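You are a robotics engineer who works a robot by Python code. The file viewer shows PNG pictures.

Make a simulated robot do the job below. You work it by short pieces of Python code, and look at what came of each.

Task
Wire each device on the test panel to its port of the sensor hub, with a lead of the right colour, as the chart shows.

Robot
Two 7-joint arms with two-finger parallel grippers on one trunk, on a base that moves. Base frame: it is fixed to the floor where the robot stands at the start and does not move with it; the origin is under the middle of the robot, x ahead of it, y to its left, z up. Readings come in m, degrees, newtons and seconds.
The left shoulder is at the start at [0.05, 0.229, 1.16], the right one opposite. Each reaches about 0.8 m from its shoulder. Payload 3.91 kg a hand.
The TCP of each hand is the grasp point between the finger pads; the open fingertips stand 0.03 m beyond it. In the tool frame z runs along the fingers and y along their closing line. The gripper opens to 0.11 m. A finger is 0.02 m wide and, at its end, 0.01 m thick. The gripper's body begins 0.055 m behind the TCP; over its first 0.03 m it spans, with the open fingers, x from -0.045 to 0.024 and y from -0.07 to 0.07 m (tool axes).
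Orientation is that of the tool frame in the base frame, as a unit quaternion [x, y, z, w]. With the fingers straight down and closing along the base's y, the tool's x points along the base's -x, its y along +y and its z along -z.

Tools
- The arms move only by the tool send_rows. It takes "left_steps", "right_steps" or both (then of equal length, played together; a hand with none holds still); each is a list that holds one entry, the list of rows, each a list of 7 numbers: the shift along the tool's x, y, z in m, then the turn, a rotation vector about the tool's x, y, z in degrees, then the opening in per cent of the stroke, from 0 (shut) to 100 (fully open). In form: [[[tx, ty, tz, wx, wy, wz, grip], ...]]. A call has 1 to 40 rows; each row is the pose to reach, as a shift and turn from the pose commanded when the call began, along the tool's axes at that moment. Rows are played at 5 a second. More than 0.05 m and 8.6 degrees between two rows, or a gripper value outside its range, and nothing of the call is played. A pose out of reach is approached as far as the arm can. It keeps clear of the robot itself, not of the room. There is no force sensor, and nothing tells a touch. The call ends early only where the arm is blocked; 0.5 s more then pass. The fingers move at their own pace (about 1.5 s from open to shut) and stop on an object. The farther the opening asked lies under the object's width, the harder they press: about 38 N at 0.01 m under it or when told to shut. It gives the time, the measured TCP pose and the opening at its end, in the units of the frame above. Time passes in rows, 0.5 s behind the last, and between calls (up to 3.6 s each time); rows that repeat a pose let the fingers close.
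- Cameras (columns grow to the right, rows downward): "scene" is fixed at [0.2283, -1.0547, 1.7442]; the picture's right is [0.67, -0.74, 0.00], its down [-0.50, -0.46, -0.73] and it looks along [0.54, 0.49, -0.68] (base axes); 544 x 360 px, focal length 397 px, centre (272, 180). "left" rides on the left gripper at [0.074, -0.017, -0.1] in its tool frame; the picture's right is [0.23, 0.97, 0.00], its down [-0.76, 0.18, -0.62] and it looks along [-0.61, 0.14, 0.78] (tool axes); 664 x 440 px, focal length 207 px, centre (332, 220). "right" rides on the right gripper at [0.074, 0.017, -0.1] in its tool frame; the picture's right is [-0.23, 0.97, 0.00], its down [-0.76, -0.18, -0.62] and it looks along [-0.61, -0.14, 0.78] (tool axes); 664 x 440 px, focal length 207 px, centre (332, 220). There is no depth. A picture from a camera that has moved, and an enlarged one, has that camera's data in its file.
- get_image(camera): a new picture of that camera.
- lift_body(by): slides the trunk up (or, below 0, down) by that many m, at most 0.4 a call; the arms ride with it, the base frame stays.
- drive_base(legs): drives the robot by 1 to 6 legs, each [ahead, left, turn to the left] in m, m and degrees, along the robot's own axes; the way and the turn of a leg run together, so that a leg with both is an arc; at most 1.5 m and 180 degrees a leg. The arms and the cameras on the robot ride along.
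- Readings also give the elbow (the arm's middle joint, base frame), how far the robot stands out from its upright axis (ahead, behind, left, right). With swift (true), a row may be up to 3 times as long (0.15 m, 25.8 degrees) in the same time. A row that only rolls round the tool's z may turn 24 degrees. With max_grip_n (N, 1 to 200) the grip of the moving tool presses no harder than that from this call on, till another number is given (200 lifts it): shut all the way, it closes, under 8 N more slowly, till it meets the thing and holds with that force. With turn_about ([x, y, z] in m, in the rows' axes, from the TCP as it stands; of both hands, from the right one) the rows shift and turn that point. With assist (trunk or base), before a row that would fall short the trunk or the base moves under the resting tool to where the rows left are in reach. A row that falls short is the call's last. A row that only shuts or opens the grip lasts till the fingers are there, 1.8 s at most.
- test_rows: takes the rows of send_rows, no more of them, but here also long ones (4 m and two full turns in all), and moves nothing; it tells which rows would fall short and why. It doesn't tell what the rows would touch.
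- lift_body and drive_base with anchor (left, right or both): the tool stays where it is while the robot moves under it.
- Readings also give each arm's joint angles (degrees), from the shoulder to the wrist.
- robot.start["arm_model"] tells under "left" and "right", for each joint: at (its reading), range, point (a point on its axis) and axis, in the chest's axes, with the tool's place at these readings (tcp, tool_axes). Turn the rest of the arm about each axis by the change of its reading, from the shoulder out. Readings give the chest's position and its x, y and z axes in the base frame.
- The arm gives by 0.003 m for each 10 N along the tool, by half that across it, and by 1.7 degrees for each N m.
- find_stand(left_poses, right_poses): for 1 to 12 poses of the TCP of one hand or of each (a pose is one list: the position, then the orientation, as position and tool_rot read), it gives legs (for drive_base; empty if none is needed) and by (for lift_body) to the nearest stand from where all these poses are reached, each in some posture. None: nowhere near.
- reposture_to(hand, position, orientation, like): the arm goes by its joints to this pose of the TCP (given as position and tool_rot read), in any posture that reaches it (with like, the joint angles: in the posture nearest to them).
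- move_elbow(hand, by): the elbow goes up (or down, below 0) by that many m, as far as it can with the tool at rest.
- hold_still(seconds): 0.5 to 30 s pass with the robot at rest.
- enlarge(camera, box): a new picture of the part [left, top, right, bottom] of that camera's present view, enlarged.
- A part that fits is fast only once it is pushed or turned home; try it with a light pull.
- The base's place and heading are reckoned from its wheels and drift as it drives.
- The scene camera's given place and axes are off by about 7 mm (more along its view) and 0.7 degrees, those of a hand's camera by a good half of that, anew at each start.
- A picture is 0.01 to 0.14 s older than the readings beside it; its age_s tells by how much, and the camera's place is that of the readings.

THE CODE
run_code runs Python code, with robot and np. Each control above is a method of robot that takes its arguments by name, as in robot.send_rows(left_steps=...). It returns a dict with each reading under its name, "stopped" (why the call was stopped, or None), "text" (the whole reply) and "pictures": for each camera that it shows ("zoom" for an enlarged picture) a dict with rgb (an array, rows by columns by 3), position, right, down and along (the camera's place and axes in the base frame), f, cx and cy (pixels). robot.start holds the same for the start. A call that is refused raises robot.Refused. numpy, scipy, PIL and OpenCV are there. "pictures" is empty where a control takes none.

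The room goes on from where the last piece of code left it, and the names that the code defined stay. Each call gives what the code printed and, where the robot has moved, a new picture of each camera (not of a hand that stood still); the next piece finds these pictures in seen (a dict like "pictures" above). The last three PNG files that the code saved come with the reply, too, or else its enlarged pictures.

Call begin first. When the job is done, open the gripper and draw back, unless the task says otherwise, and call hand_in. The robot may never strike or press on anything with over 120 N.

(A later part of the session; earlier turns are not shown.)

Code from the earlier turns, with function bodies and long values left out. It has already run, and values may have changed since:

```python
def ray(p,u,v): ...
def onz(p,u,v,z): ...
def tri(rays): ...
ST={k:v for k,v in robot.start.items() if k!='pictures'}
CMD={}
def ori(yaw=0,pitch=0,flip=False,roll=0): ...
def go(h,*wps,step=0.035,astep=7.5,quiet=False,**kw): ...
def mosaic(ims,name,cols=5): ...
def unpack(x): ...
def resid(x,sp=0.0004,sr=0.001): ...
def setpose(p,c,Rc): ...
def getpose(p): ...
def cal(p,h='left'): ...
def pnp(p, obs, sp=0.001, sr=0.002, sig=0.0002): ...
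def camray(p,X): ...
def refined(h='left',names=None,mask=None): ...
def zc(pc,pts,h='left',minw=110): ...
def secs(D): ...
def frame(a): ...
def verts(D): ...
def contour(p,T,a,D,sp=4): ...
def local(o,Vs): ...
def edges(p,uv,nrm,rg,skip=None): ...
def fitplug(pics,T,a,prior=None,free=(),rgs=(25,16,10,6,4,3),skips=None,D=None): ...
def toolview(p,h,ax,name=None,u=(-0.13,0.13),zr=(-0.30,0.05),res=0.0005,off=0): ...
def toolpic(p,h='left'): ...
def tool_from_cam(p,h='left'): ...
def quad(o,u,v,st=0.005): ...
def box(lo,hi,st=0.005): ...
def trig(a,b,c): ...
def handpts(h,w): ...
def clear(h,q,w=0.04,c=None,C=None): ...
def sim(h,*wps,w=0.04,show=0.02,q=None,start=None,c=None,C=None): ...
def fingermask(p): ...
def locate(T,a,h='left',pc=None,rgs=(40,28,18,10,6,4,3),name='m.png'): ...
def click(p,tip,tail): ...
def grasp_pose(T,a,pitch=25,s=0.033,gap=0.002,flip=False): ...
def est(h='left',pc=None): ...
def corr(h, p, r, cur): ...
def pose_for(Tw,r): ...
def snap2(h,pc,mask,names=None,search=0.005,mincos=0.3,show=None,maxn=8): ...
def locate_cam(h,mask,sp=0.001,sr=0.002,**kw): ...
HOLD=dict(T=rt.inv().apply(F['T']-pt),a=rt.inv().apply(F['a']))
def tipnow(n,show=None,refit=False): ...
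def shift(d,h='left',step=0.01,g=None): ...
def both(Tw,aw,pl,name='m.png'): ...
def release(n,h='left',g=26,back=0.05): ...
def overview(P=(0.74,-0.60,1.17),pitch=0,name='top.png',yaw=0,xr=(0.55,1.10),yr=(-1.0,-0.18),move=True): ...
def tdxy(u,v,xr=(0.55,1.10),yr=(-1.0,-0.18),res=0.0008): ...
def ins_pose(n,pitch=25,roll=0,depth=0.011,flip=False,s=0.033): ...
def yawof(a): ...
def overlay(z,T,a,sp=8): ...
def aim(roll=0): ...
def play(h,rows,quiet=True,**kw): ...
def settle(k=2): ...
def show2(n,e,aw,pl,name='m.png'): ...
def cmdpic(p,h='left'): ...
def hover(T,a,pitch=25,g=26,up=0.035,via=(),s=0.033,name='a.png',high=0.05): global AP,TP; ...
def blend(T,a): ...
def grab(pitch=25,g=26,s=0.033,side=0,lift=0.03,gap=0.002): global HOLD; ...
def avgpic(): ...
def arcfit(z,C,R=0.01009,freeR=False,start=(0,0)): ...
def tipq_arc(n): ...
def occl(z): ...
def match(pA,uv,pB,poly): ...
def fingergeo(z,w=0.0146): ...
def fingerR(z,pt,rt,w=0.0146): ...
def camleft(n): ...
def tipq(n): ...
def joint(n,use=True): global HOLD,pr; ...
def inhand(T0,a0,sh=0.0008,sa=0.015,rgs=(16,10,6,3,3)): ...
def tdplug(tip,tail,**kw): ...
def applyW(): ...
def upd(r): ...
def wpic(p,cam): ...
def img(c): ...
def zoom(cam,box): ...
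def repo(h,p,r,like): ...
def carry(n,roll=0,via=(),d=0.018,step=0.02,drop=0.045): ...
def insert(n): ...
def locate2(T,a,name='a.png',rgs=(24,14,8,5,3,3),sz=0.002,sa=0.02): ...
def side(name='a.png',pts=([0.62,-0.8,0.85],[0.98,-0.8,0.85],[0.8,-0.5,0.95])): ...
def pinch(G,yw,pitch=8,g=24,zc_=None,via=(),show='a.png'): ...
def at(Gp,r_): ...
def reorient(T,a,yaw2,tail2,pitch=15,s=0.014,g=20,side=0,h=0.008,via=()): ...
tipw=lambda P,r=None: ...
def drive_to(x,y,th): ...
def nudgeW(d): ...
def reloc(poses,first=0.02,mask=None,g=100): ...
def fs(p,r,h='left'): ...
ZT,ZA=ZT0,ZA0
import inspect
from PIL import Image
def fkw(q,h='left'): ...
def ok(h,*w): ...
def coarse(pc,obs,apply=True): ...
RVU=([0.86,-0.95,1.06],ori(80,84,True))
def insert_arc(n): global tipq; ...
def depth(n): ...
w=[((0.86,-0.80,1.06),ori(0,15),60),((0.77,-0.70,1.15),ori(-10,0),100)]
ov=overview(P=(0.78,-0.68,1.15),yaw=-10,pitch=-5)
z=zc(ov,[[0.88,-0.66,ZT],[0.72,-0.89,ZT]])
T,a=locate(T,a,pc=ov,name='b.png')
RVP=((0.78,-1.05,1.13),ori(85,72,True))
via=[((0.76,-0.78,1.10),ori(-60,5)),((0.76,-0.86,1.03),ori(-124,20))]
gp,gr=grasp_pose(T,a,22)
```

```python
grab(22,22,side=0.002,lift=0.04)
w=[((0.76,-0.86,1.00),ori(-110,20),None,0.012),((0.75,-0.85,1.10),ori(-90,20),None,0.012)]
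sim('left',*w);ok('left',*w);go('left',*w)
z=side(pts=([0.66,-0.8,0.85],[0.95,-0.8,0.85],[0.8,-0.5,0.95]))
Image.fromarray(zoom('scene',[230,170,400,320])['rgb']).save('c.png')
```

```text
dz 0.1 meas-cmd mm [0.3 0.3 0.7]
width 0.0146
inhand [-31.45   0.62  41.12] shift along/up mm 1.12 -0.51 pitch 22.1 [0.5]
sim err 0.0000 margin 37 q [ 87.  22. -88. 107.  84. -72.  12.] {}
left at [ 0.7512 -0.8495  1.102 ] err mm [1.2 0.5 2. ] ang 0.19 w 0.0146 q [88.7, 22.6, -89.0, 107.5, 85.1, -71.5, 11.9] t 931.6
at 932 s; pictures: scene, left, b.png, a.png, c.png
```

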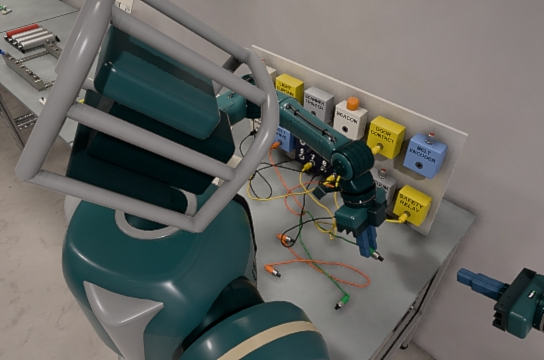

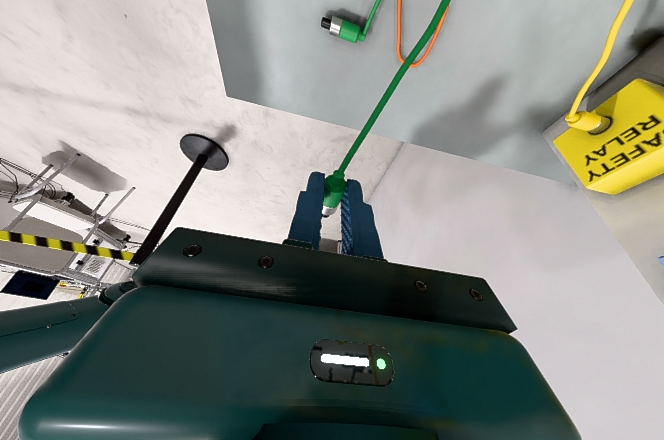

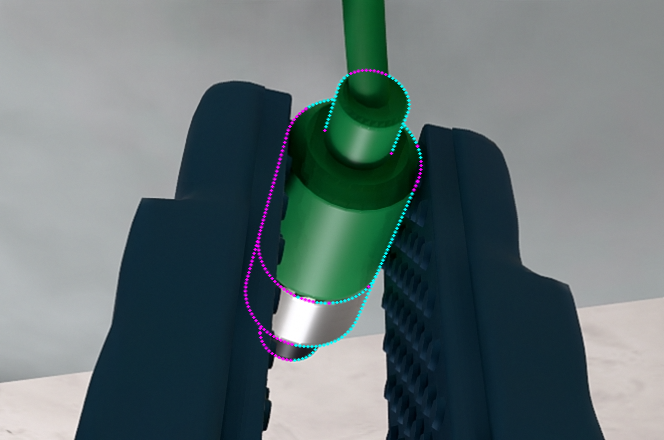

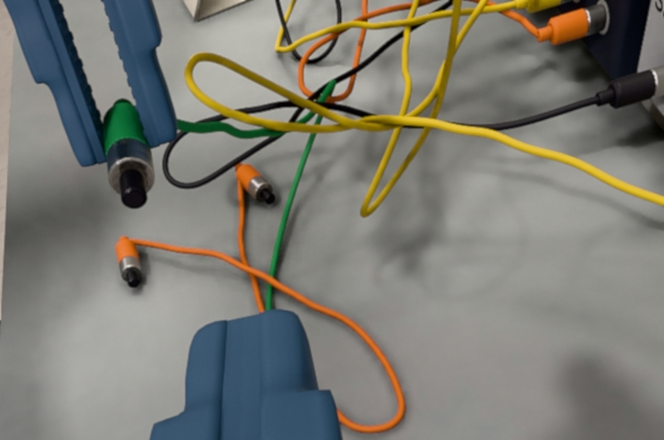

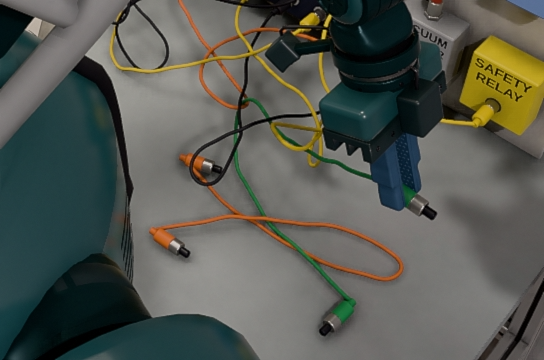

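```python
w=[((0.68,-0.81,1.07),ori(-115,25),None,0.012),((0.63,-0.74,1.05),ori(-135,30),None,0.012),((0.61,-0.66,1.05),ori(-150,35),None,0.012)]
sim('left',*w);ok('left',*w);go('left',*w)
z=side(pts=([0.62,-0.75,0.85],[0.95,-0.75,0.85],[0.8,-0.5,1.0]))
Image.fromarray(zoom('scene',[230,170,400,320])['rgb']).save('c.png')
```

```text
sim err 0.0000 margin 7 q [ 74.  59. -92. 137. 104. -67. -62.] {}
left at [ 0.609  -0.6593  1.0524] err mm [-1.   0.7  2.4] ang 0.28 w 0.0146 q [73.7, 58.5, -91.5, 136.9, 103.6, -66.9, -62.2] t 936.9
at 937 s; pictures: scene, left, a.png, c.png
```

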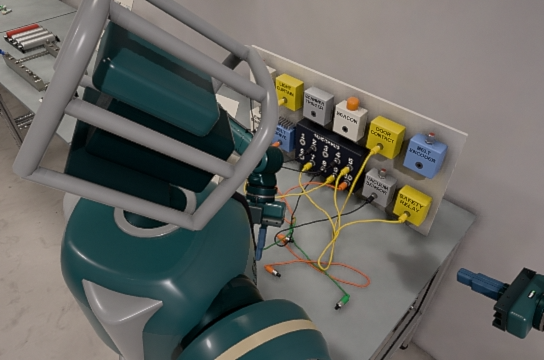

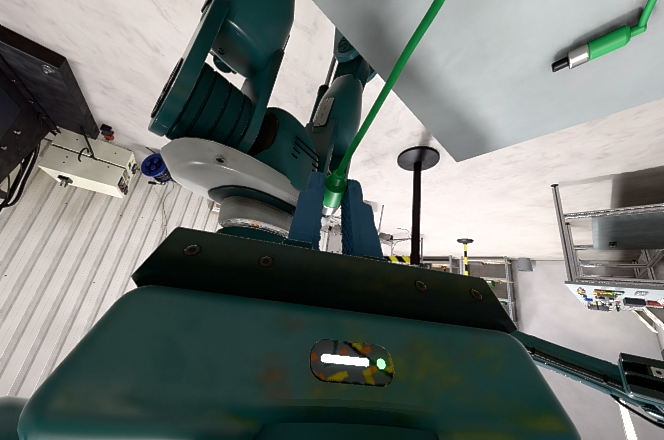

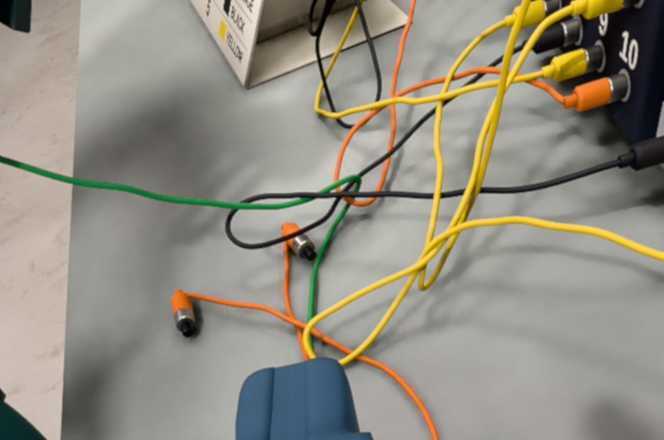

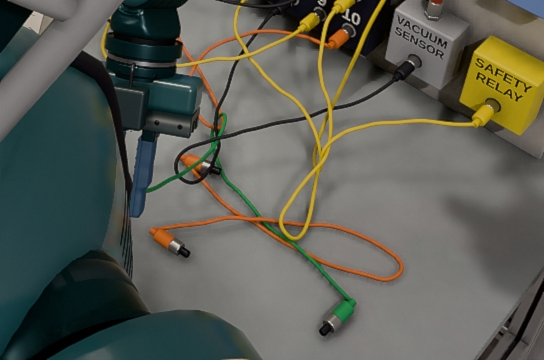

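```python
z=side(pts=([0.74,-0.62,0.87],[0.88,-0.58,0.87],[0.8,-0.6,0.95]))
Image.fromarray(zoom('scene',[262,205,337,255])['rgb']).save('c.png')
```

```text
at 937 s; pictures: a.png, c.png
```

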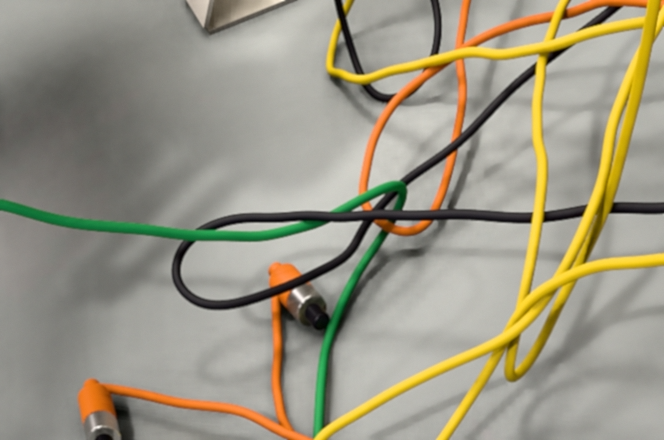

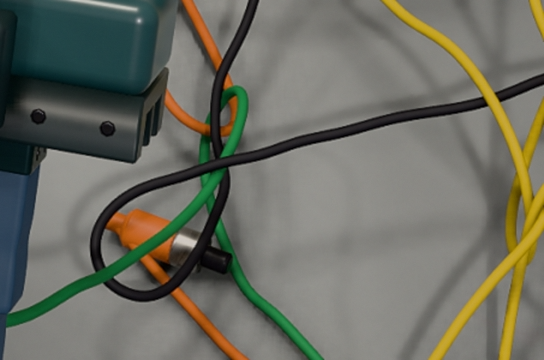

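```python
w=[((0.66,-0.68,1.10),ori(-120,25),None,0.012),((0.74,-0.66,1.20),ori(-60,20),None,0.012),((0.79,-0.62,1.27),ori(-15,30),None,0.012)]
sim('left',*w);ok('left',*w);go('left',*w,astep=6)
z=side(pts=([0.68,-0.75,0.85],[0.95,-0.75,0.85],[0.8,-0.5,1.05]))
Image.fromarray(zoom('scene',[230,170,400,320])['rgb']).save('c.png')
```

```text
sim err 0.0000 margin 4 q [113.  58. -80. 133.  90. -96.  75.] {}
left at [ 0.7916 -0.6189  1.2687] err mm [ 1.6  1.1 -1.3] ang 0.33 w 0.0146 q [113.5, 58.3, -80.4, 132.2, 90.1, -96.0, 74.5] t 942.6
at 943 s; pictures: scene, left, a.png, c.png
```

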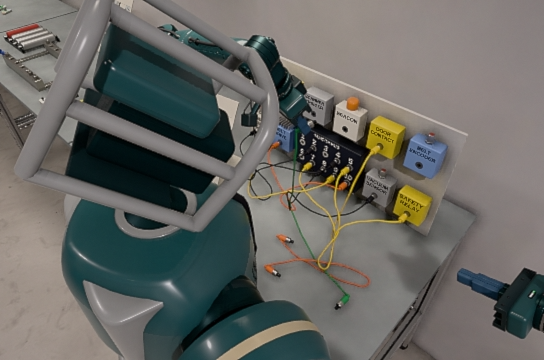

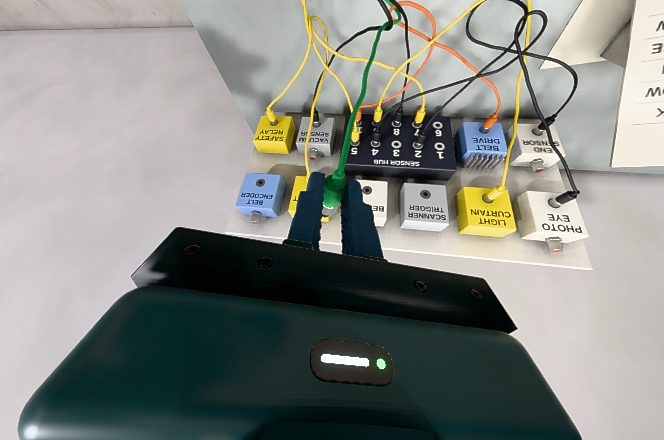

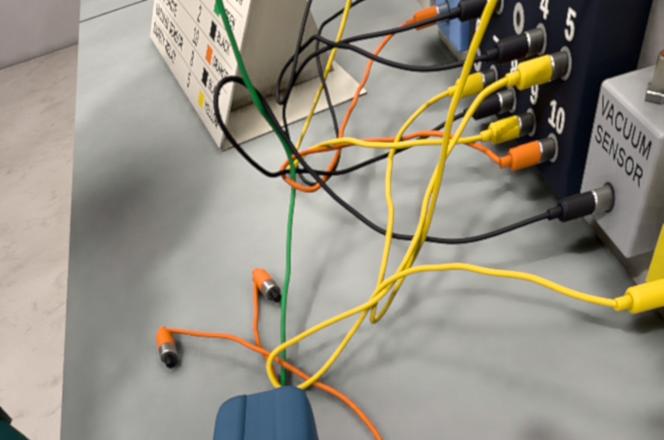

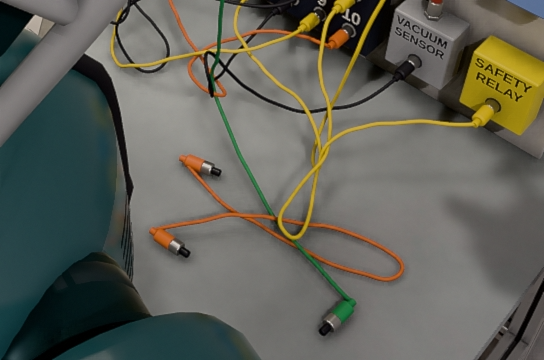

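```python
w=[((0.80,-0.57,1.36),ori(0,38),None,0.01),((0.80,-0.55,1.42),ori(0,43),None,0.01)]
sim('left',*w);ok('left',*w);go('left',*w,astep=6)
z=side(pts=([0.68,-0.75,0.85],[0.95,-0.75,0.85],[0.8,-0.5,1.10]))
Image.fromarray(zoom('scene',[230,150,420,300])['rgb']).save('c.png')
```

```text
sim err 0.0002 margin 2 q [ 130.   59.  -73.  121.   92. -113.   73.] {}
left at [ 0.7987 -0.5503  1.4215] err mm [-1.3 -0.3  1.5] ang 0.08 w 0.0146 q [140.1, 59.7, -85.2, 120.3, 94.2, -107.7, 72.3] t 947.0
at 947 s; pictures: scene, left, a.png, c.png
```

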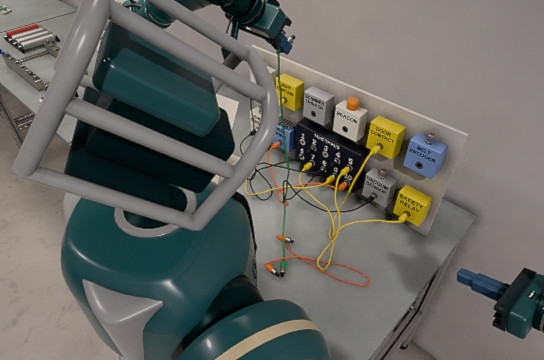

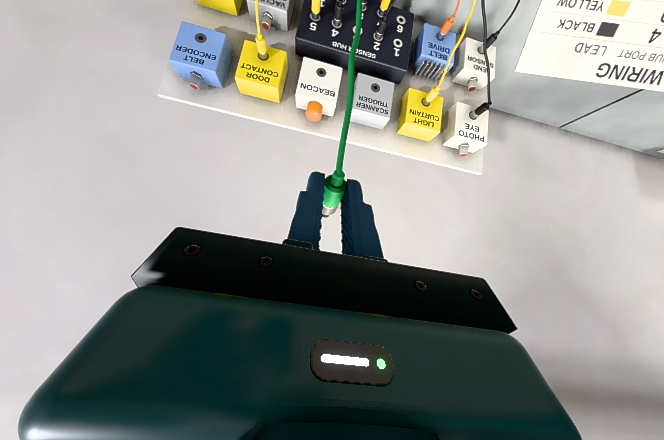

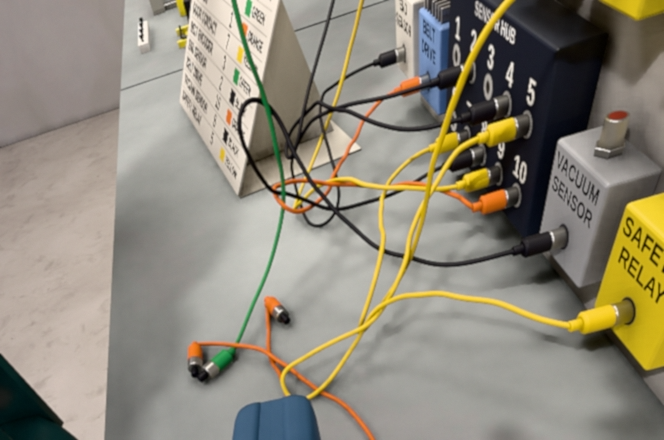

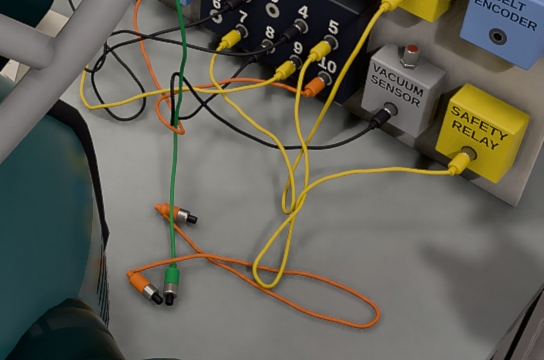

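```python
w=[((0.81,-0.48,1.45),ori(0,45),None,0.008),((0.81,-0.49,1.50),ori(0,48),None,0.006)]
sim('left',*w);ok('left',*w);go('left',*w,astep=6)
z=side(pts=([0.68,-0.75,0.85],[0.95,-0.75,0.85],[0.8,-0.5,1.10]))
Image.fromarray(zoom('scene',[230,150,420,300])['rgb']).save('c.png')
```

```text
sim err 0.0001 margin 3 q [ 146.   62.  -82.  108.   90. -112.   56.] {}
left at [ 0.8112 -0.4905  1.4997] err mm [ 1.2 -0.5 -0.3] ang 0.10 w 0.0146 q [145.7, 61.7, -82.1, 107.9, 90.2, -112.3, 55.9] t 951.6
at 952 s; pictures: scene, left, a.png, c.png
```

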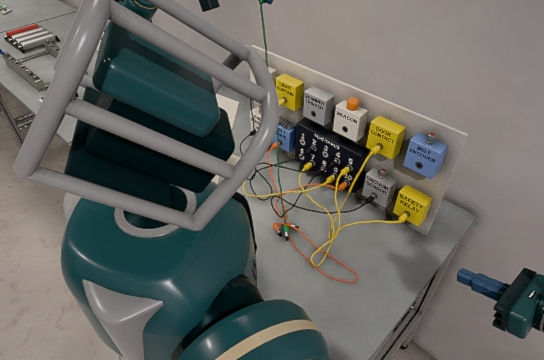

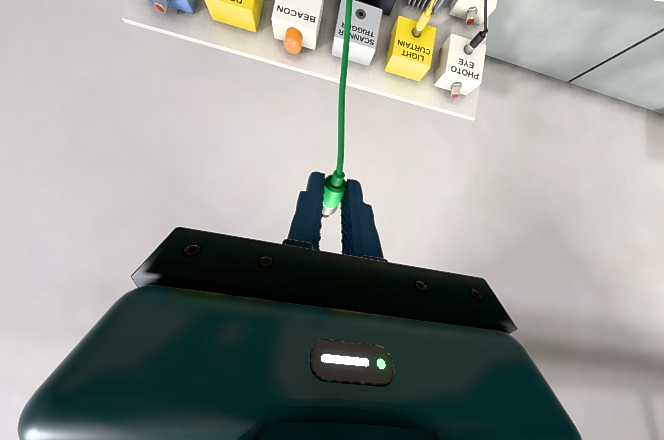

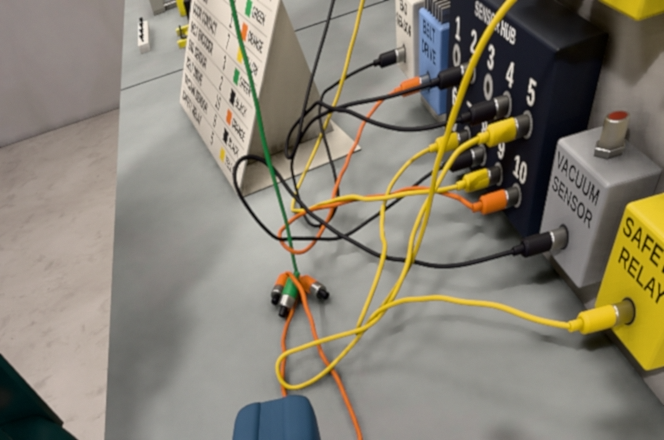

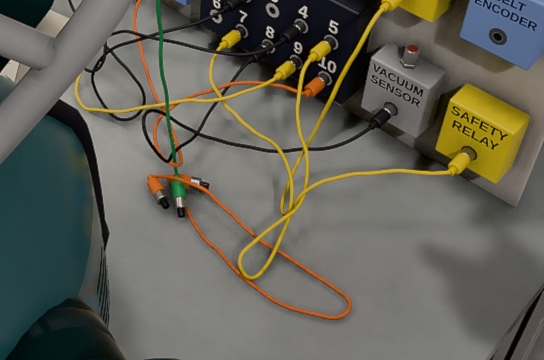

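```python
w=[((0.81,-0.50,1.54),ori(0,52),None,0.004)]
sim('left',*w);ok('left',*w);go('left',*w,astep=6)
z=side(pts=([0.72,-0.6,0.85],[0.88,-0.6,0.85],[0.8,-0.55,1.0]))
Image.fromarray(zoom('scene',[240,175,345,255])['rgb']).save('c.png')
```

```text
sim err 0.0001 margin 2 q [ 148.   57.  -81.  102.   88. -113.   54.] {}
left at [ 0.8105 -0.5013  1.5406] err mm [ 0.5 -1.3  0.6] ang 0.35 w 0.0146 q [148.8, 56.9, -82.3, 101.9, 88.1, -112.3, 53.7] t 955.8
at 956 s; pictures: scene, left, a.png, c.png
```

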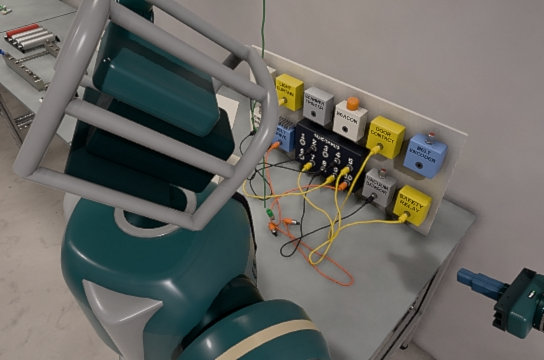

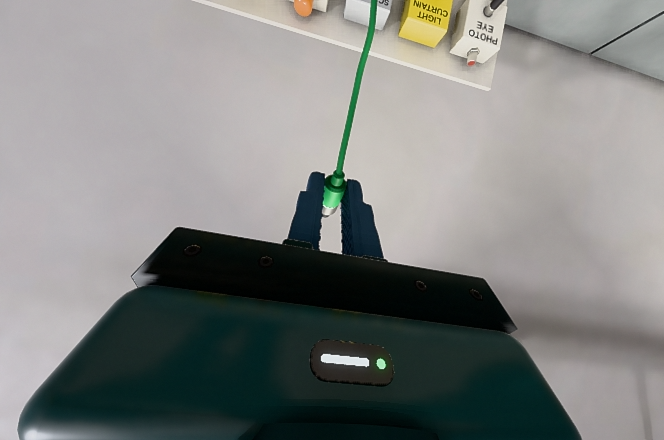

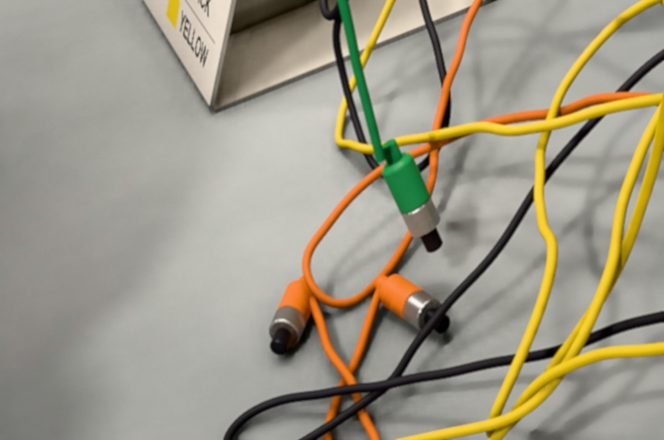

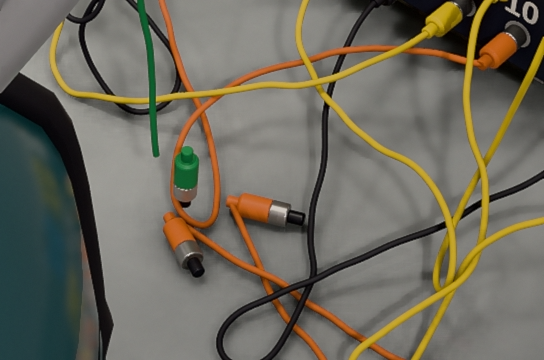

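```python
go('left',((0.765,-0.43,1.545),ori(0,51),None,0.005),quiet=True)
upd(robot.hold_still(seconds=14))
w=[((0.765,-0.43,1.492),ori(0,48),None,0.004),((0.75,-0.465,1.478),ori(0,47),None,0.008),((0.725,-0.54,1.44),ori(0,45),None,0.01),((0.705,-0.63,1.41),ori(0,43),None,0.01)]
sim('left',*w);ok('left',*w)
go('left',*w)
z=side(pts=([0.62,-0.5,0.85],[0.95,-0.5,0.85],[0.8,-0.5,1.0]))
```

```text
sim err 0.0002 margin 1 q [161.  43. -97. 127. 113. -99.  94.] {}
left at [ 0.7026 -0.6291  1.4098] err mm [-2.4  0.9 -0.2] ang 0.29 w 0.0146 q [153.1, 43.7, -89.0, 126.9, 110.8, -104.1, 95.9] t 986.1
at 986 s; pictures: scene, left, a.png
```

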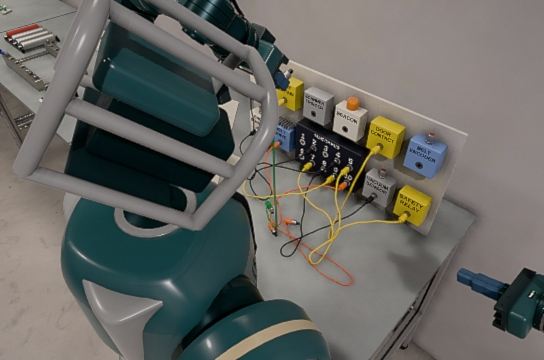

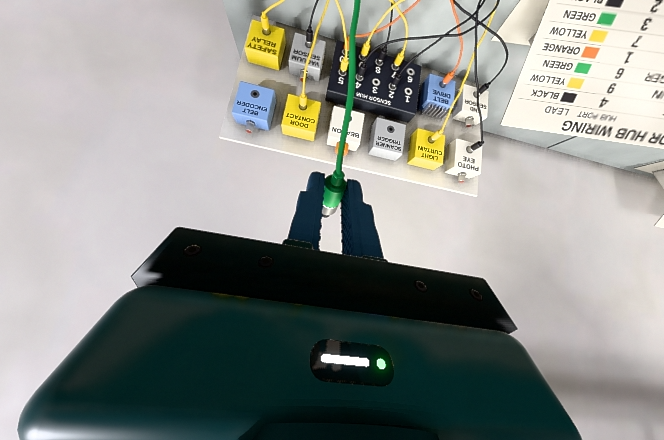

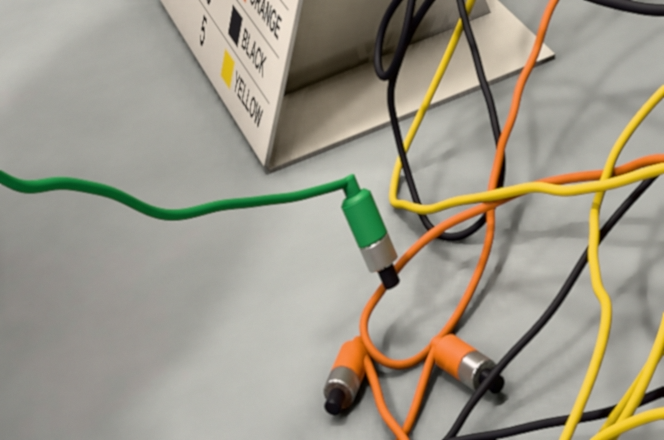

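```python
upd(robot.hold_still(seconds=1.5))
z=side(pts=([0.55,-0.5,0.85],[0.95,-0.5,0.85],[0.7,-0.6,1.15]))
Image.fromarray(zoom('scene',[230,150,350,250])['rgb']).save('c.png')
```

```text
at 989 s; pictures: scene, a.png, c.png
```

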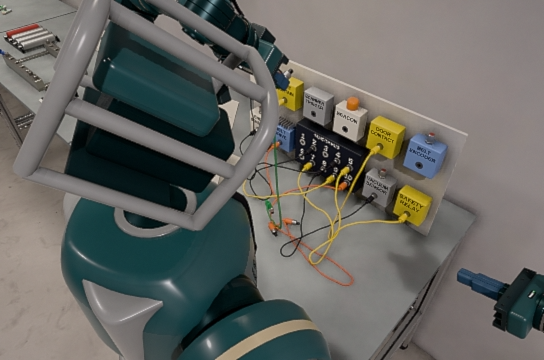

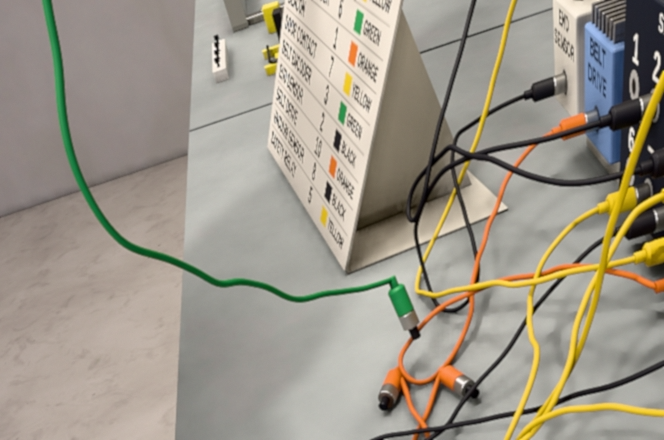

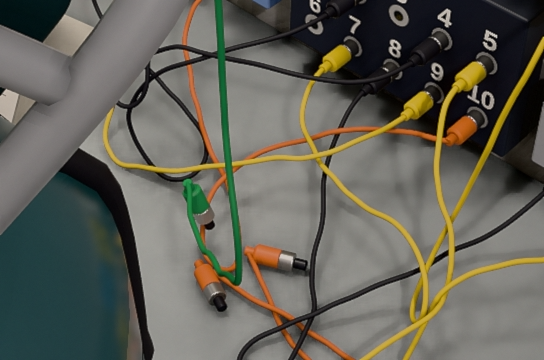

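```python
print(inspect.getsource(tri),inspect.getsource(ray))
zs=zoom('scene',[230,150,350,250])
for nm,a_,b_ in (('tail',(188,182),(393,280)),('tip',(212,226),(415,338)),('otip',(222,305),(385,400)),('otip2',(303,266),(474,395)),('bend',(236,280),(125,245))):
    print(nm,tri([ray(zs,*a_),ray(z,*b_)]),onz(z,*b_,ZA))
```

```text
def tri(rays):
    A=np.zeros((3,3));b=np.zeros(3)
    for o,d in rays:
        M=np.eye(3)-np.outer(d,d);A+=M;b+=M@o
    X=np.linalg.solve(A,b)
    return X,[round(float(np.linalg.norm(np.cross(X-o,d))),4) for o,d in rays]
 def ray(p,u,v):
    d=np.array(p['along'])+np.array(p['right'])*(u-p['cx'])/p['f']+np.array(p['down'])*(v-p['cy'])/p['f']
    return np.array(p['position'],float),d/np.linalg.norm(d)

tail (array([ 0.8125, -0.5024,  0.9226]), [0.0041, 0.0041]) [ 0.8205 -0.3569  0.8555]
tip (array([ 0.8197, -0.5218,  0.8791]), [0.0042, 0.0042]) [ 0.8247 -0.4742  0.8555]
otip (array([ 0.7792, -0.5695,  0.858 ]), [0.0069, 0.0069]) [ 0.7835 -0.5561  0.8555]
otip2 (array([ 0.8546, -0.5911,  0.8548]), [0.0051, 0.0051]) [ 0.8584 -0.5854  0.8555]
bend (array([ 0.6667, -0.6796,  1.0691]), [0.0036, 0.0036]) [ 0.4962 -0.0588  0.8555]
at 989 s; pictures: 1849_zoom.png
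```

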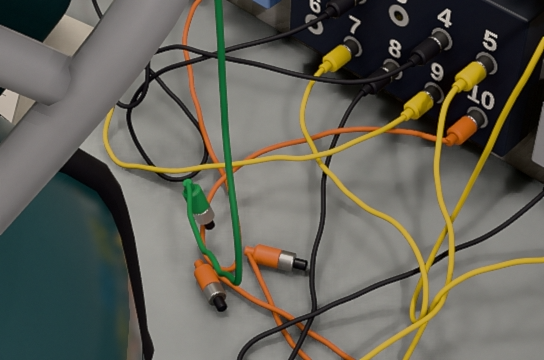

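```python
z1=side(pts=([0.78,-0.5,0.85],[0.86,-0.5,0.85],[0.81,-0.5,0.95]),name='b.png')
w=[((0.66,-0.98,1.08),ori(70,80,True)),((0.64,-0.80,1.00),ori(62,88,True))]
sim('right',*w);ok('right',*w);go('right',*w,quiet=True)
z2=side(pts=([0.78,-0.48,0.85],[0.86,-0.54,0.85],[0.81,-0.5,0.95]))
```

```text
sim err 0.0001 margin 23 q [ -2.  42. -45. 119. -59.  27. -95.] {}
at 992 s; pictures: scene, right, b.png, a.png
```

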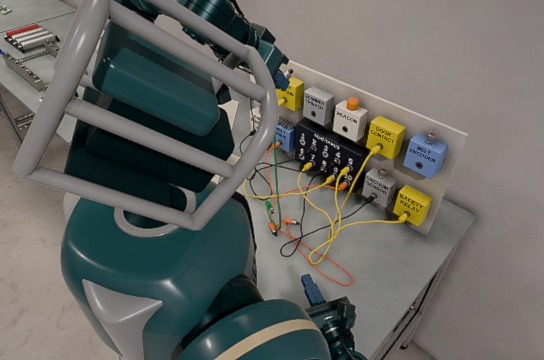

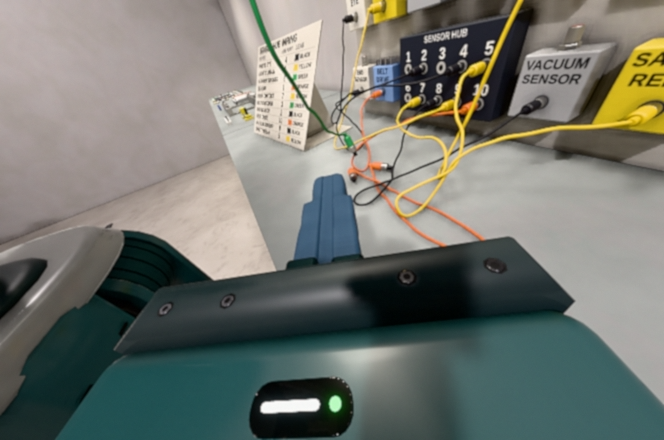

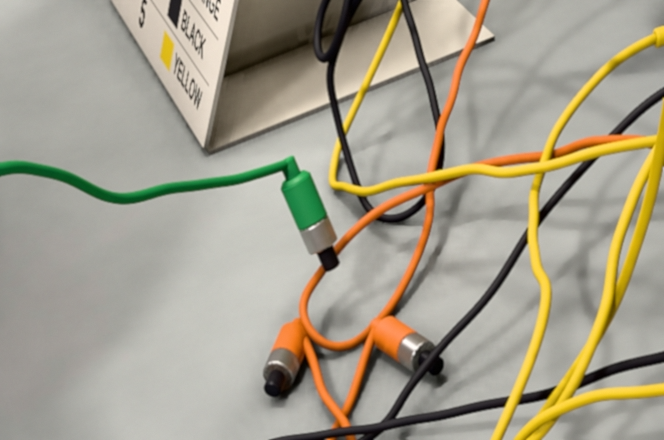

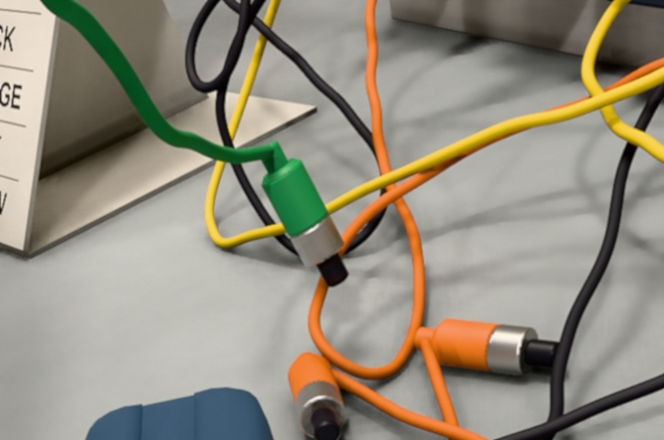

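```python
def gp_():
    return side(pts=([0.76,-0.48,0.85],[0.86,-0.54,0.85],[0.81,-0.5,1.0]))['rgb'][::2,::2]
ims=[gp_()]
w=[((0.76,-0.55,1.46),ori(0,46),None,0.015),((0.81,-0.50,1.53),ori(0,52),None,0.01)]
sim('left',*w);ok('left',*w);go('left',*w,quiet=True);ims.append(gp_())
for k in range(2):
    shift([0,0,0.012],step=0.004);ims.append(gp_());print(ST['left_position'],CMD['left'][0])
mosaic(ims,'a.png',4)
```

```text
sim err 0.0000 margin 6 q [ 155.   59.  -90.  105.   91. -108.   55.] {}
[ 0.8087 -0.5006  1.5413] [ 0.8102 -0.4994  1.5424]
[ 0.8124 -0.4998  1.5527] [ 0.8102 -0.4994  1.5544]
at 999 s; pictures: scene, left, a.png
```

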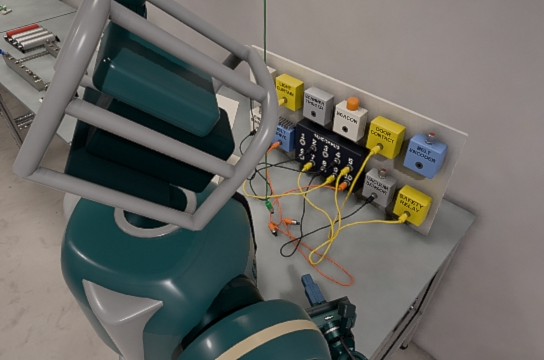

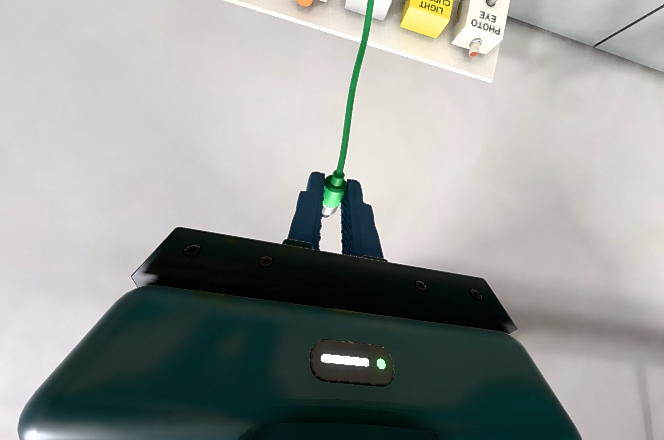

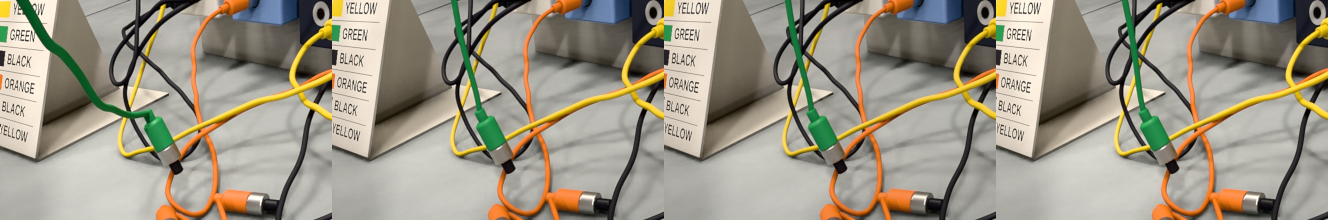

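```python
shift([0,0,-0.016],step=0.005)
X,res=tri([ray(z1,308,205),ray(z2,298,200)]);print(X,res)
r=ori(42,68,True);d=r.apply([0,0,1])
w=[(X-d*0.12+[0,0,0.02],r,0),(X-d*0.055,r,0,0.012)]
sim('right',*w,(X-d*0.03,r));ok('right',*w,(X-d*0.03,r));go('right',*w)
Image.fromarray(zoom('scene',[240,175,345,255])['rgb']).save('c.png')
```

```text
[ 0.8194 -0.5075  0.9072] [0.0004, 0.0004]
sim err 0.0119 margin 1 q [   6.  -22.  -48.   69. -163.   22.  -28.] {}
right at [ 0.7837 -0.5412  0.9276] err mm [ 2.2074  0.4346 -0.197 ] ang 0.22 w 0.0 q [46.2, -8.1, -101.4, 76.8, -20.4, -35.3, -100.9] t 1003.9
at 1004 s; pictures: scene, right, left, c.png
```

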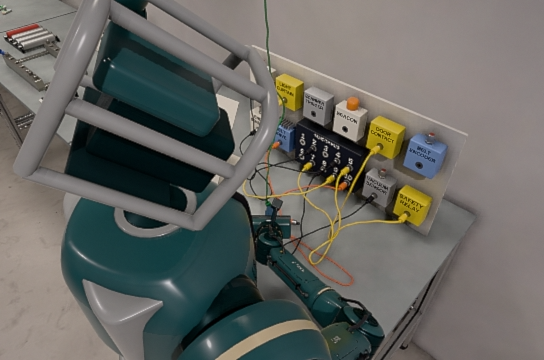

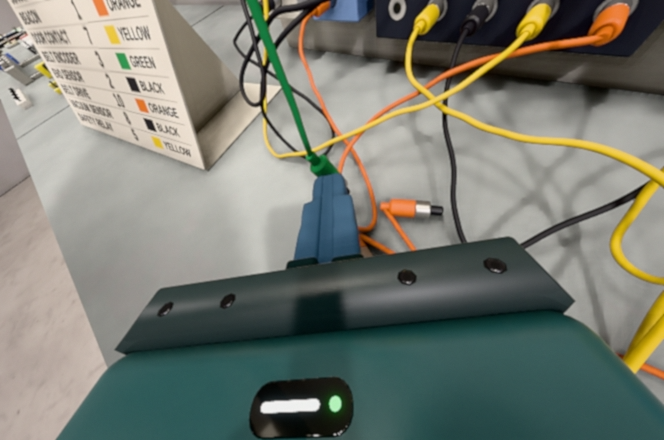

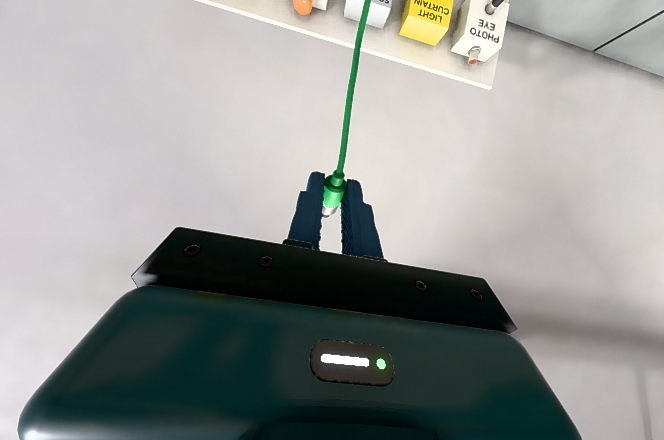

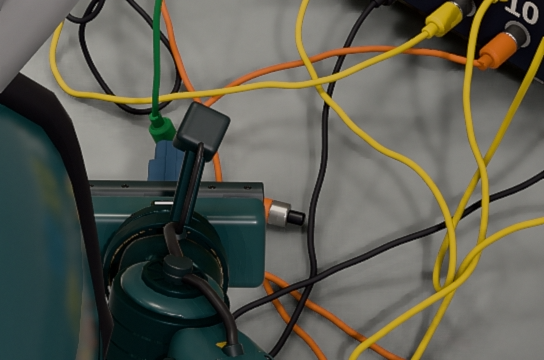

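```python
ims=[zoom('right',[260,110,400,203])['rgb'][::2,::2]]
go('right',(X-d*0.034,r,0,0.004));ims.append(zoom('right',[260,110,400,203])['rgb'][::2,::2])
go('right',(X-d*0.07,r,0,0.008));ims.append(zoom('right',[260,110,400,203])['rgb'][::2,::2])
upd(robot.hold_still(seconds=0.5));ims.append(zoom('right',[260,110,400,203])['rgb'][::2,::2])
mosaic(ims,'a.png',4)
```

```text
right at [ 0.7958 -0.5286  0.9203] err mm [-0.1623  0.006   0.3698] ang 0.15 w 0.0 q [45.6, -11.6, -100.9, 70.1, -21.4, -32.1, -100.0] t 1005.4
right at [ 0.7708 -0.5519  0.9325] err mm [-0.3571 -0.9593 -0.9161] ang 0.09 w 0.0 q [46.6, -5.6, -101.9, 81.8, -20.0, -37.9, -101.6] t 1007.1
at 1008 s; pictures: scene, right, a.png
```

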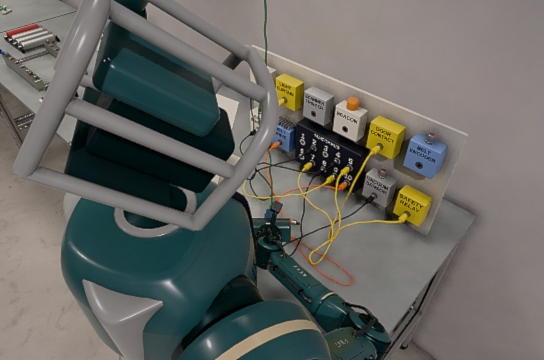

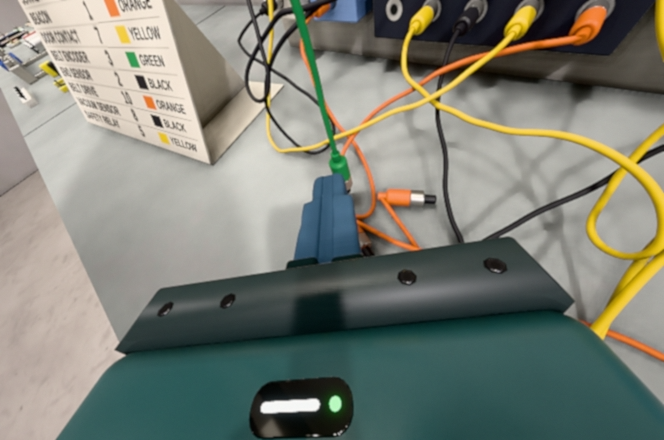

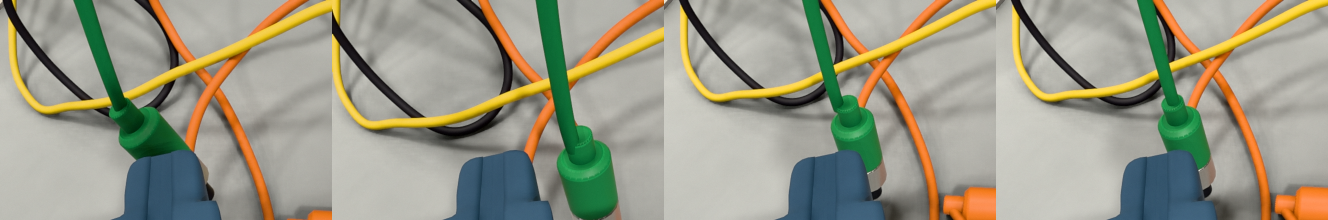

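```python
ims=[zoom('right',[230,90,400,203])['rgb'][::2,::2]]
go('left',((0.79,-0.46,1.55),ori(0,52),None,0.005),quiet=True)
ims.append(zoom('right',[230,90,400,203])['rgb'][::2,::2]);mosaic(ims,'a.png',2)
```

```text
at 1011 s; pictures: scene, left, a.png
```

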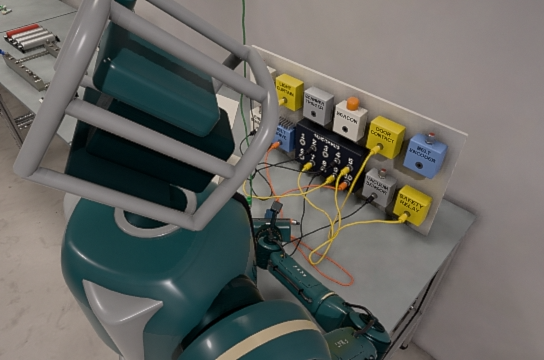

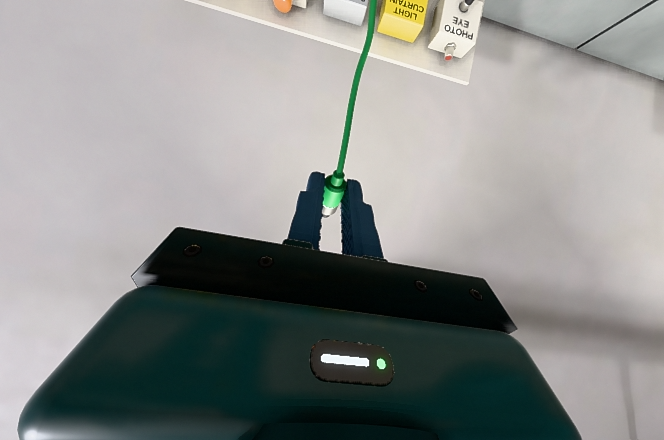

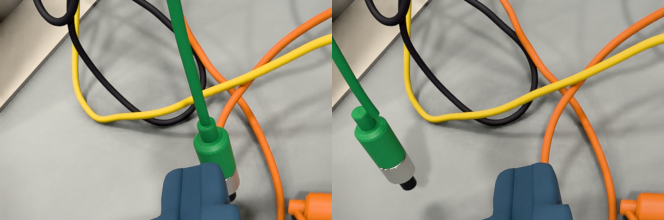

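```python
go('left',((0.785,-0.42,1.535),ori(0,51),None,0.005),((0.785,-0.42,1.508),ori(0,49),None,0.004),((0.775,-0.445,1.495),ori(0,48),None,0.008),quiet=True)
w=[(X-d*0.12+[0,0,0.02],r,0),((0.64,-0.80,1.00),ori(62,88,True)),((0.66,-0.98,1.08),ori(70,80,True)),RVP]
ok('right',*w);go('right',*w)
w=[((0.74,-0.53,1.455),ori(0,45),None,0.01),((0.71,-0.63,1.425),ori(0,43),None,0.01)]
sim('left',*w);ok('left',*w)
go('left',*w)
z=side(pts=([0.62,-0.5,0.85],[0.95,-0.5,0.85],[0.8,-0.5,1.0]))
```

```text
right at [ 0.7803 -1.0481  1.1294] err mm [ 0.3  1.9 -0.6] ang 0.43 w 0.0 q [51.4, 45.9, -42.0, 72.6, -48.1, 90.7, -81.8] t 1023.6
sim err 0.0002 margin 1 q [ 155.   43.  -90.  124.  111. -104.   93.] {}
left at [ 0.7108 -0.6307  1.4265] err mm [ 0.8 -0.7  1.5] ang 0.29 w 0.0146 q [154.1, 43.1, -90.0, 123.4, 110.4, -104.6, 92.7] t 1028.9
at 1029 s; pictures: scene, right, left, a.png
```

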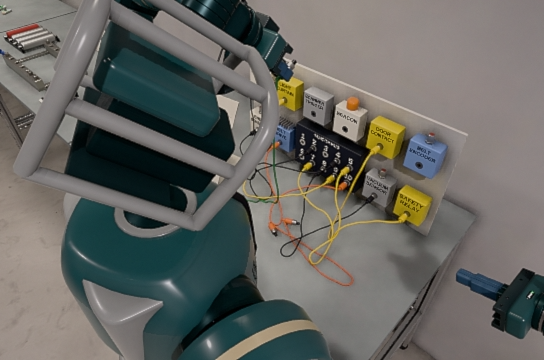

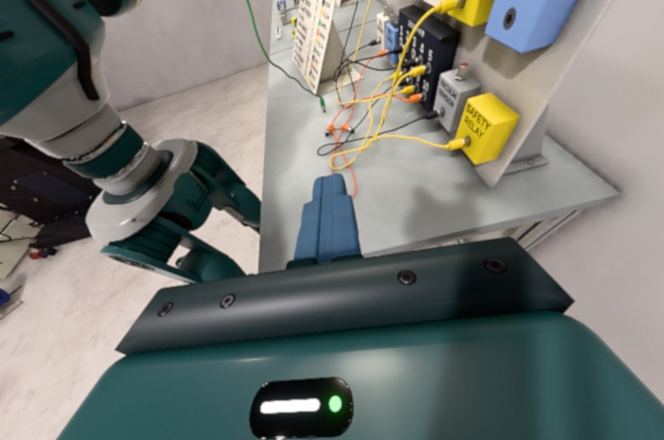

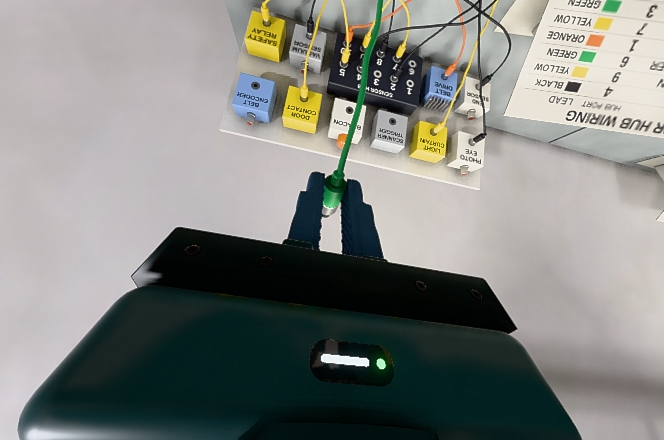

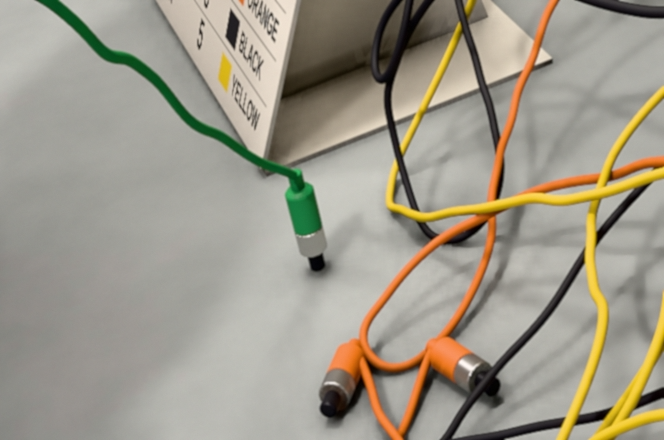

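```python
w=[((0.77,-0.60,1.33),ori(0,38),None,0.02),((0.86,-0.55,1.14),ori(0,28),None,0.02)]
sim('left',*w);ok('left',*w);go('left',*w,quiet=True)
F=inhand(HOLD['T'],HOLD['a']);HOLD=dict(T=F['T'],a=F['a'])
go('right',RVU,quiet=True)
carry('3',roll=0,via=[((0.95,-0.53,1.07),ori(0,23))])
print(joint('3'))
```

```text
sim err 0.0000 margin 8 q [ 119.   67. -118.  129.   70.  -77.   80.] {}
inhand [-31.31   0.66  40.98] shift along/up mm -0.17 0.07 pitch 22.2 [0.43]
sim err 0.0001 margin 20 q [  99.   52. -121.   89.   75.  -53.   61.] {'fing-panel': 12, 'body-panel': 14, 'fing-plug4': 17, 'fing-plug2': 19}
  tip [-18.31   0.25  -0.61] [ 0.1 -0.3] lag [-0.1  0.5 -0.5] 1,6,arc0.09 0.08
right pnp ['enc', 'beacon', 'scan'] [-2.   1.   0.3] [-0.05 -0.01 -0.02] 0.61
joint [-18.7    0.18  -0.29] [ 0.1 -0.2] [0.45, 0.28]
True
at 1039 s; pictures: scene, right, left, j.png
```

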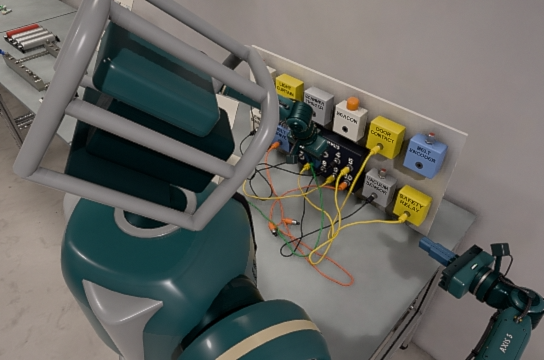

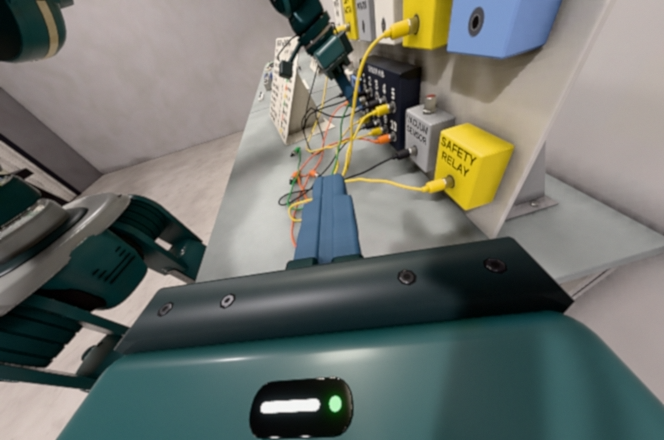

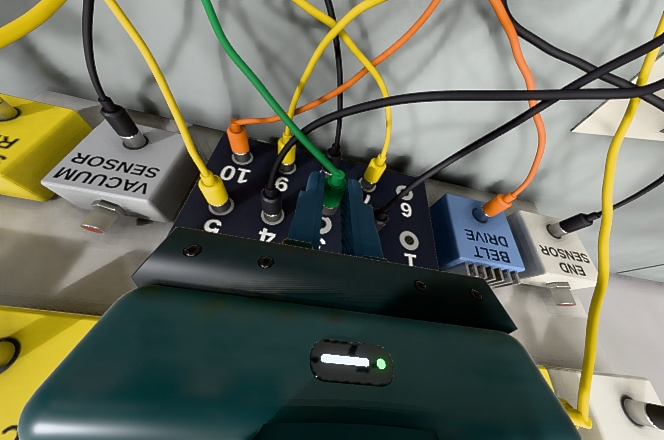

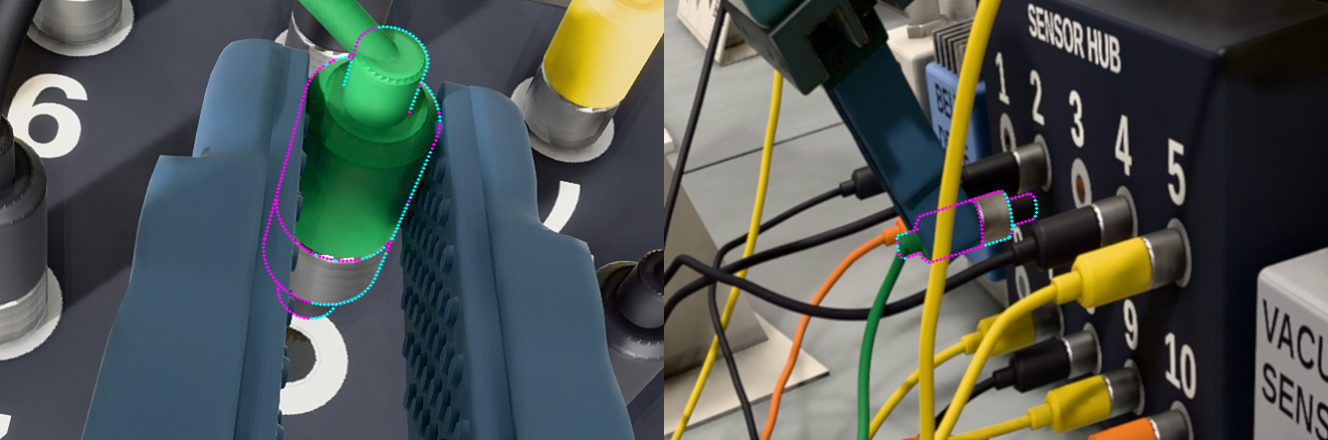

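```python
insert('3')
```

```text
tip [-18.7    0.18  -0.29] [ 0.1 -0.2] lag [-0.1  0.5 -0.5] 1,6,arc0.09 0.08
  tip [-5.46  0.52 -0.29] [ 0.1 -0.2] lag [-1.5  1.  -0.7] 1,6,arc0.11 0.15
  tip [-5.47  0.49 -0.26] [ 0.1 -0.1] lag [-1.5  1.3 -0.8] 1,6,arc0.11 0.14
  tip [-6.15 -0.18 -0.33] [ 0.1 -0.2] lag [-2.1  0.8 -1. ] 1,6,arc0.08 0.08
  tip [ 3.45 -0.06  0.  ] [0.1 0.1] lag [-3.8  1.  -1. ] 1,6,arc0.03 0.08
  tip [11.04 -0.05 -0.06] [ 0.1 -0.5] lag [-9.5  0.9 -0.6] 1,6,arc0.14 0.17
  tip [11.14 -0.03 -0.01] [0.1 0.4] lag [-0.2  1.  -1.2] 1,6,arc0.17 0.18
3 seated, depth 11.04, under pull 11.14
at 1048 s; pictures: scene, left, m.png
```

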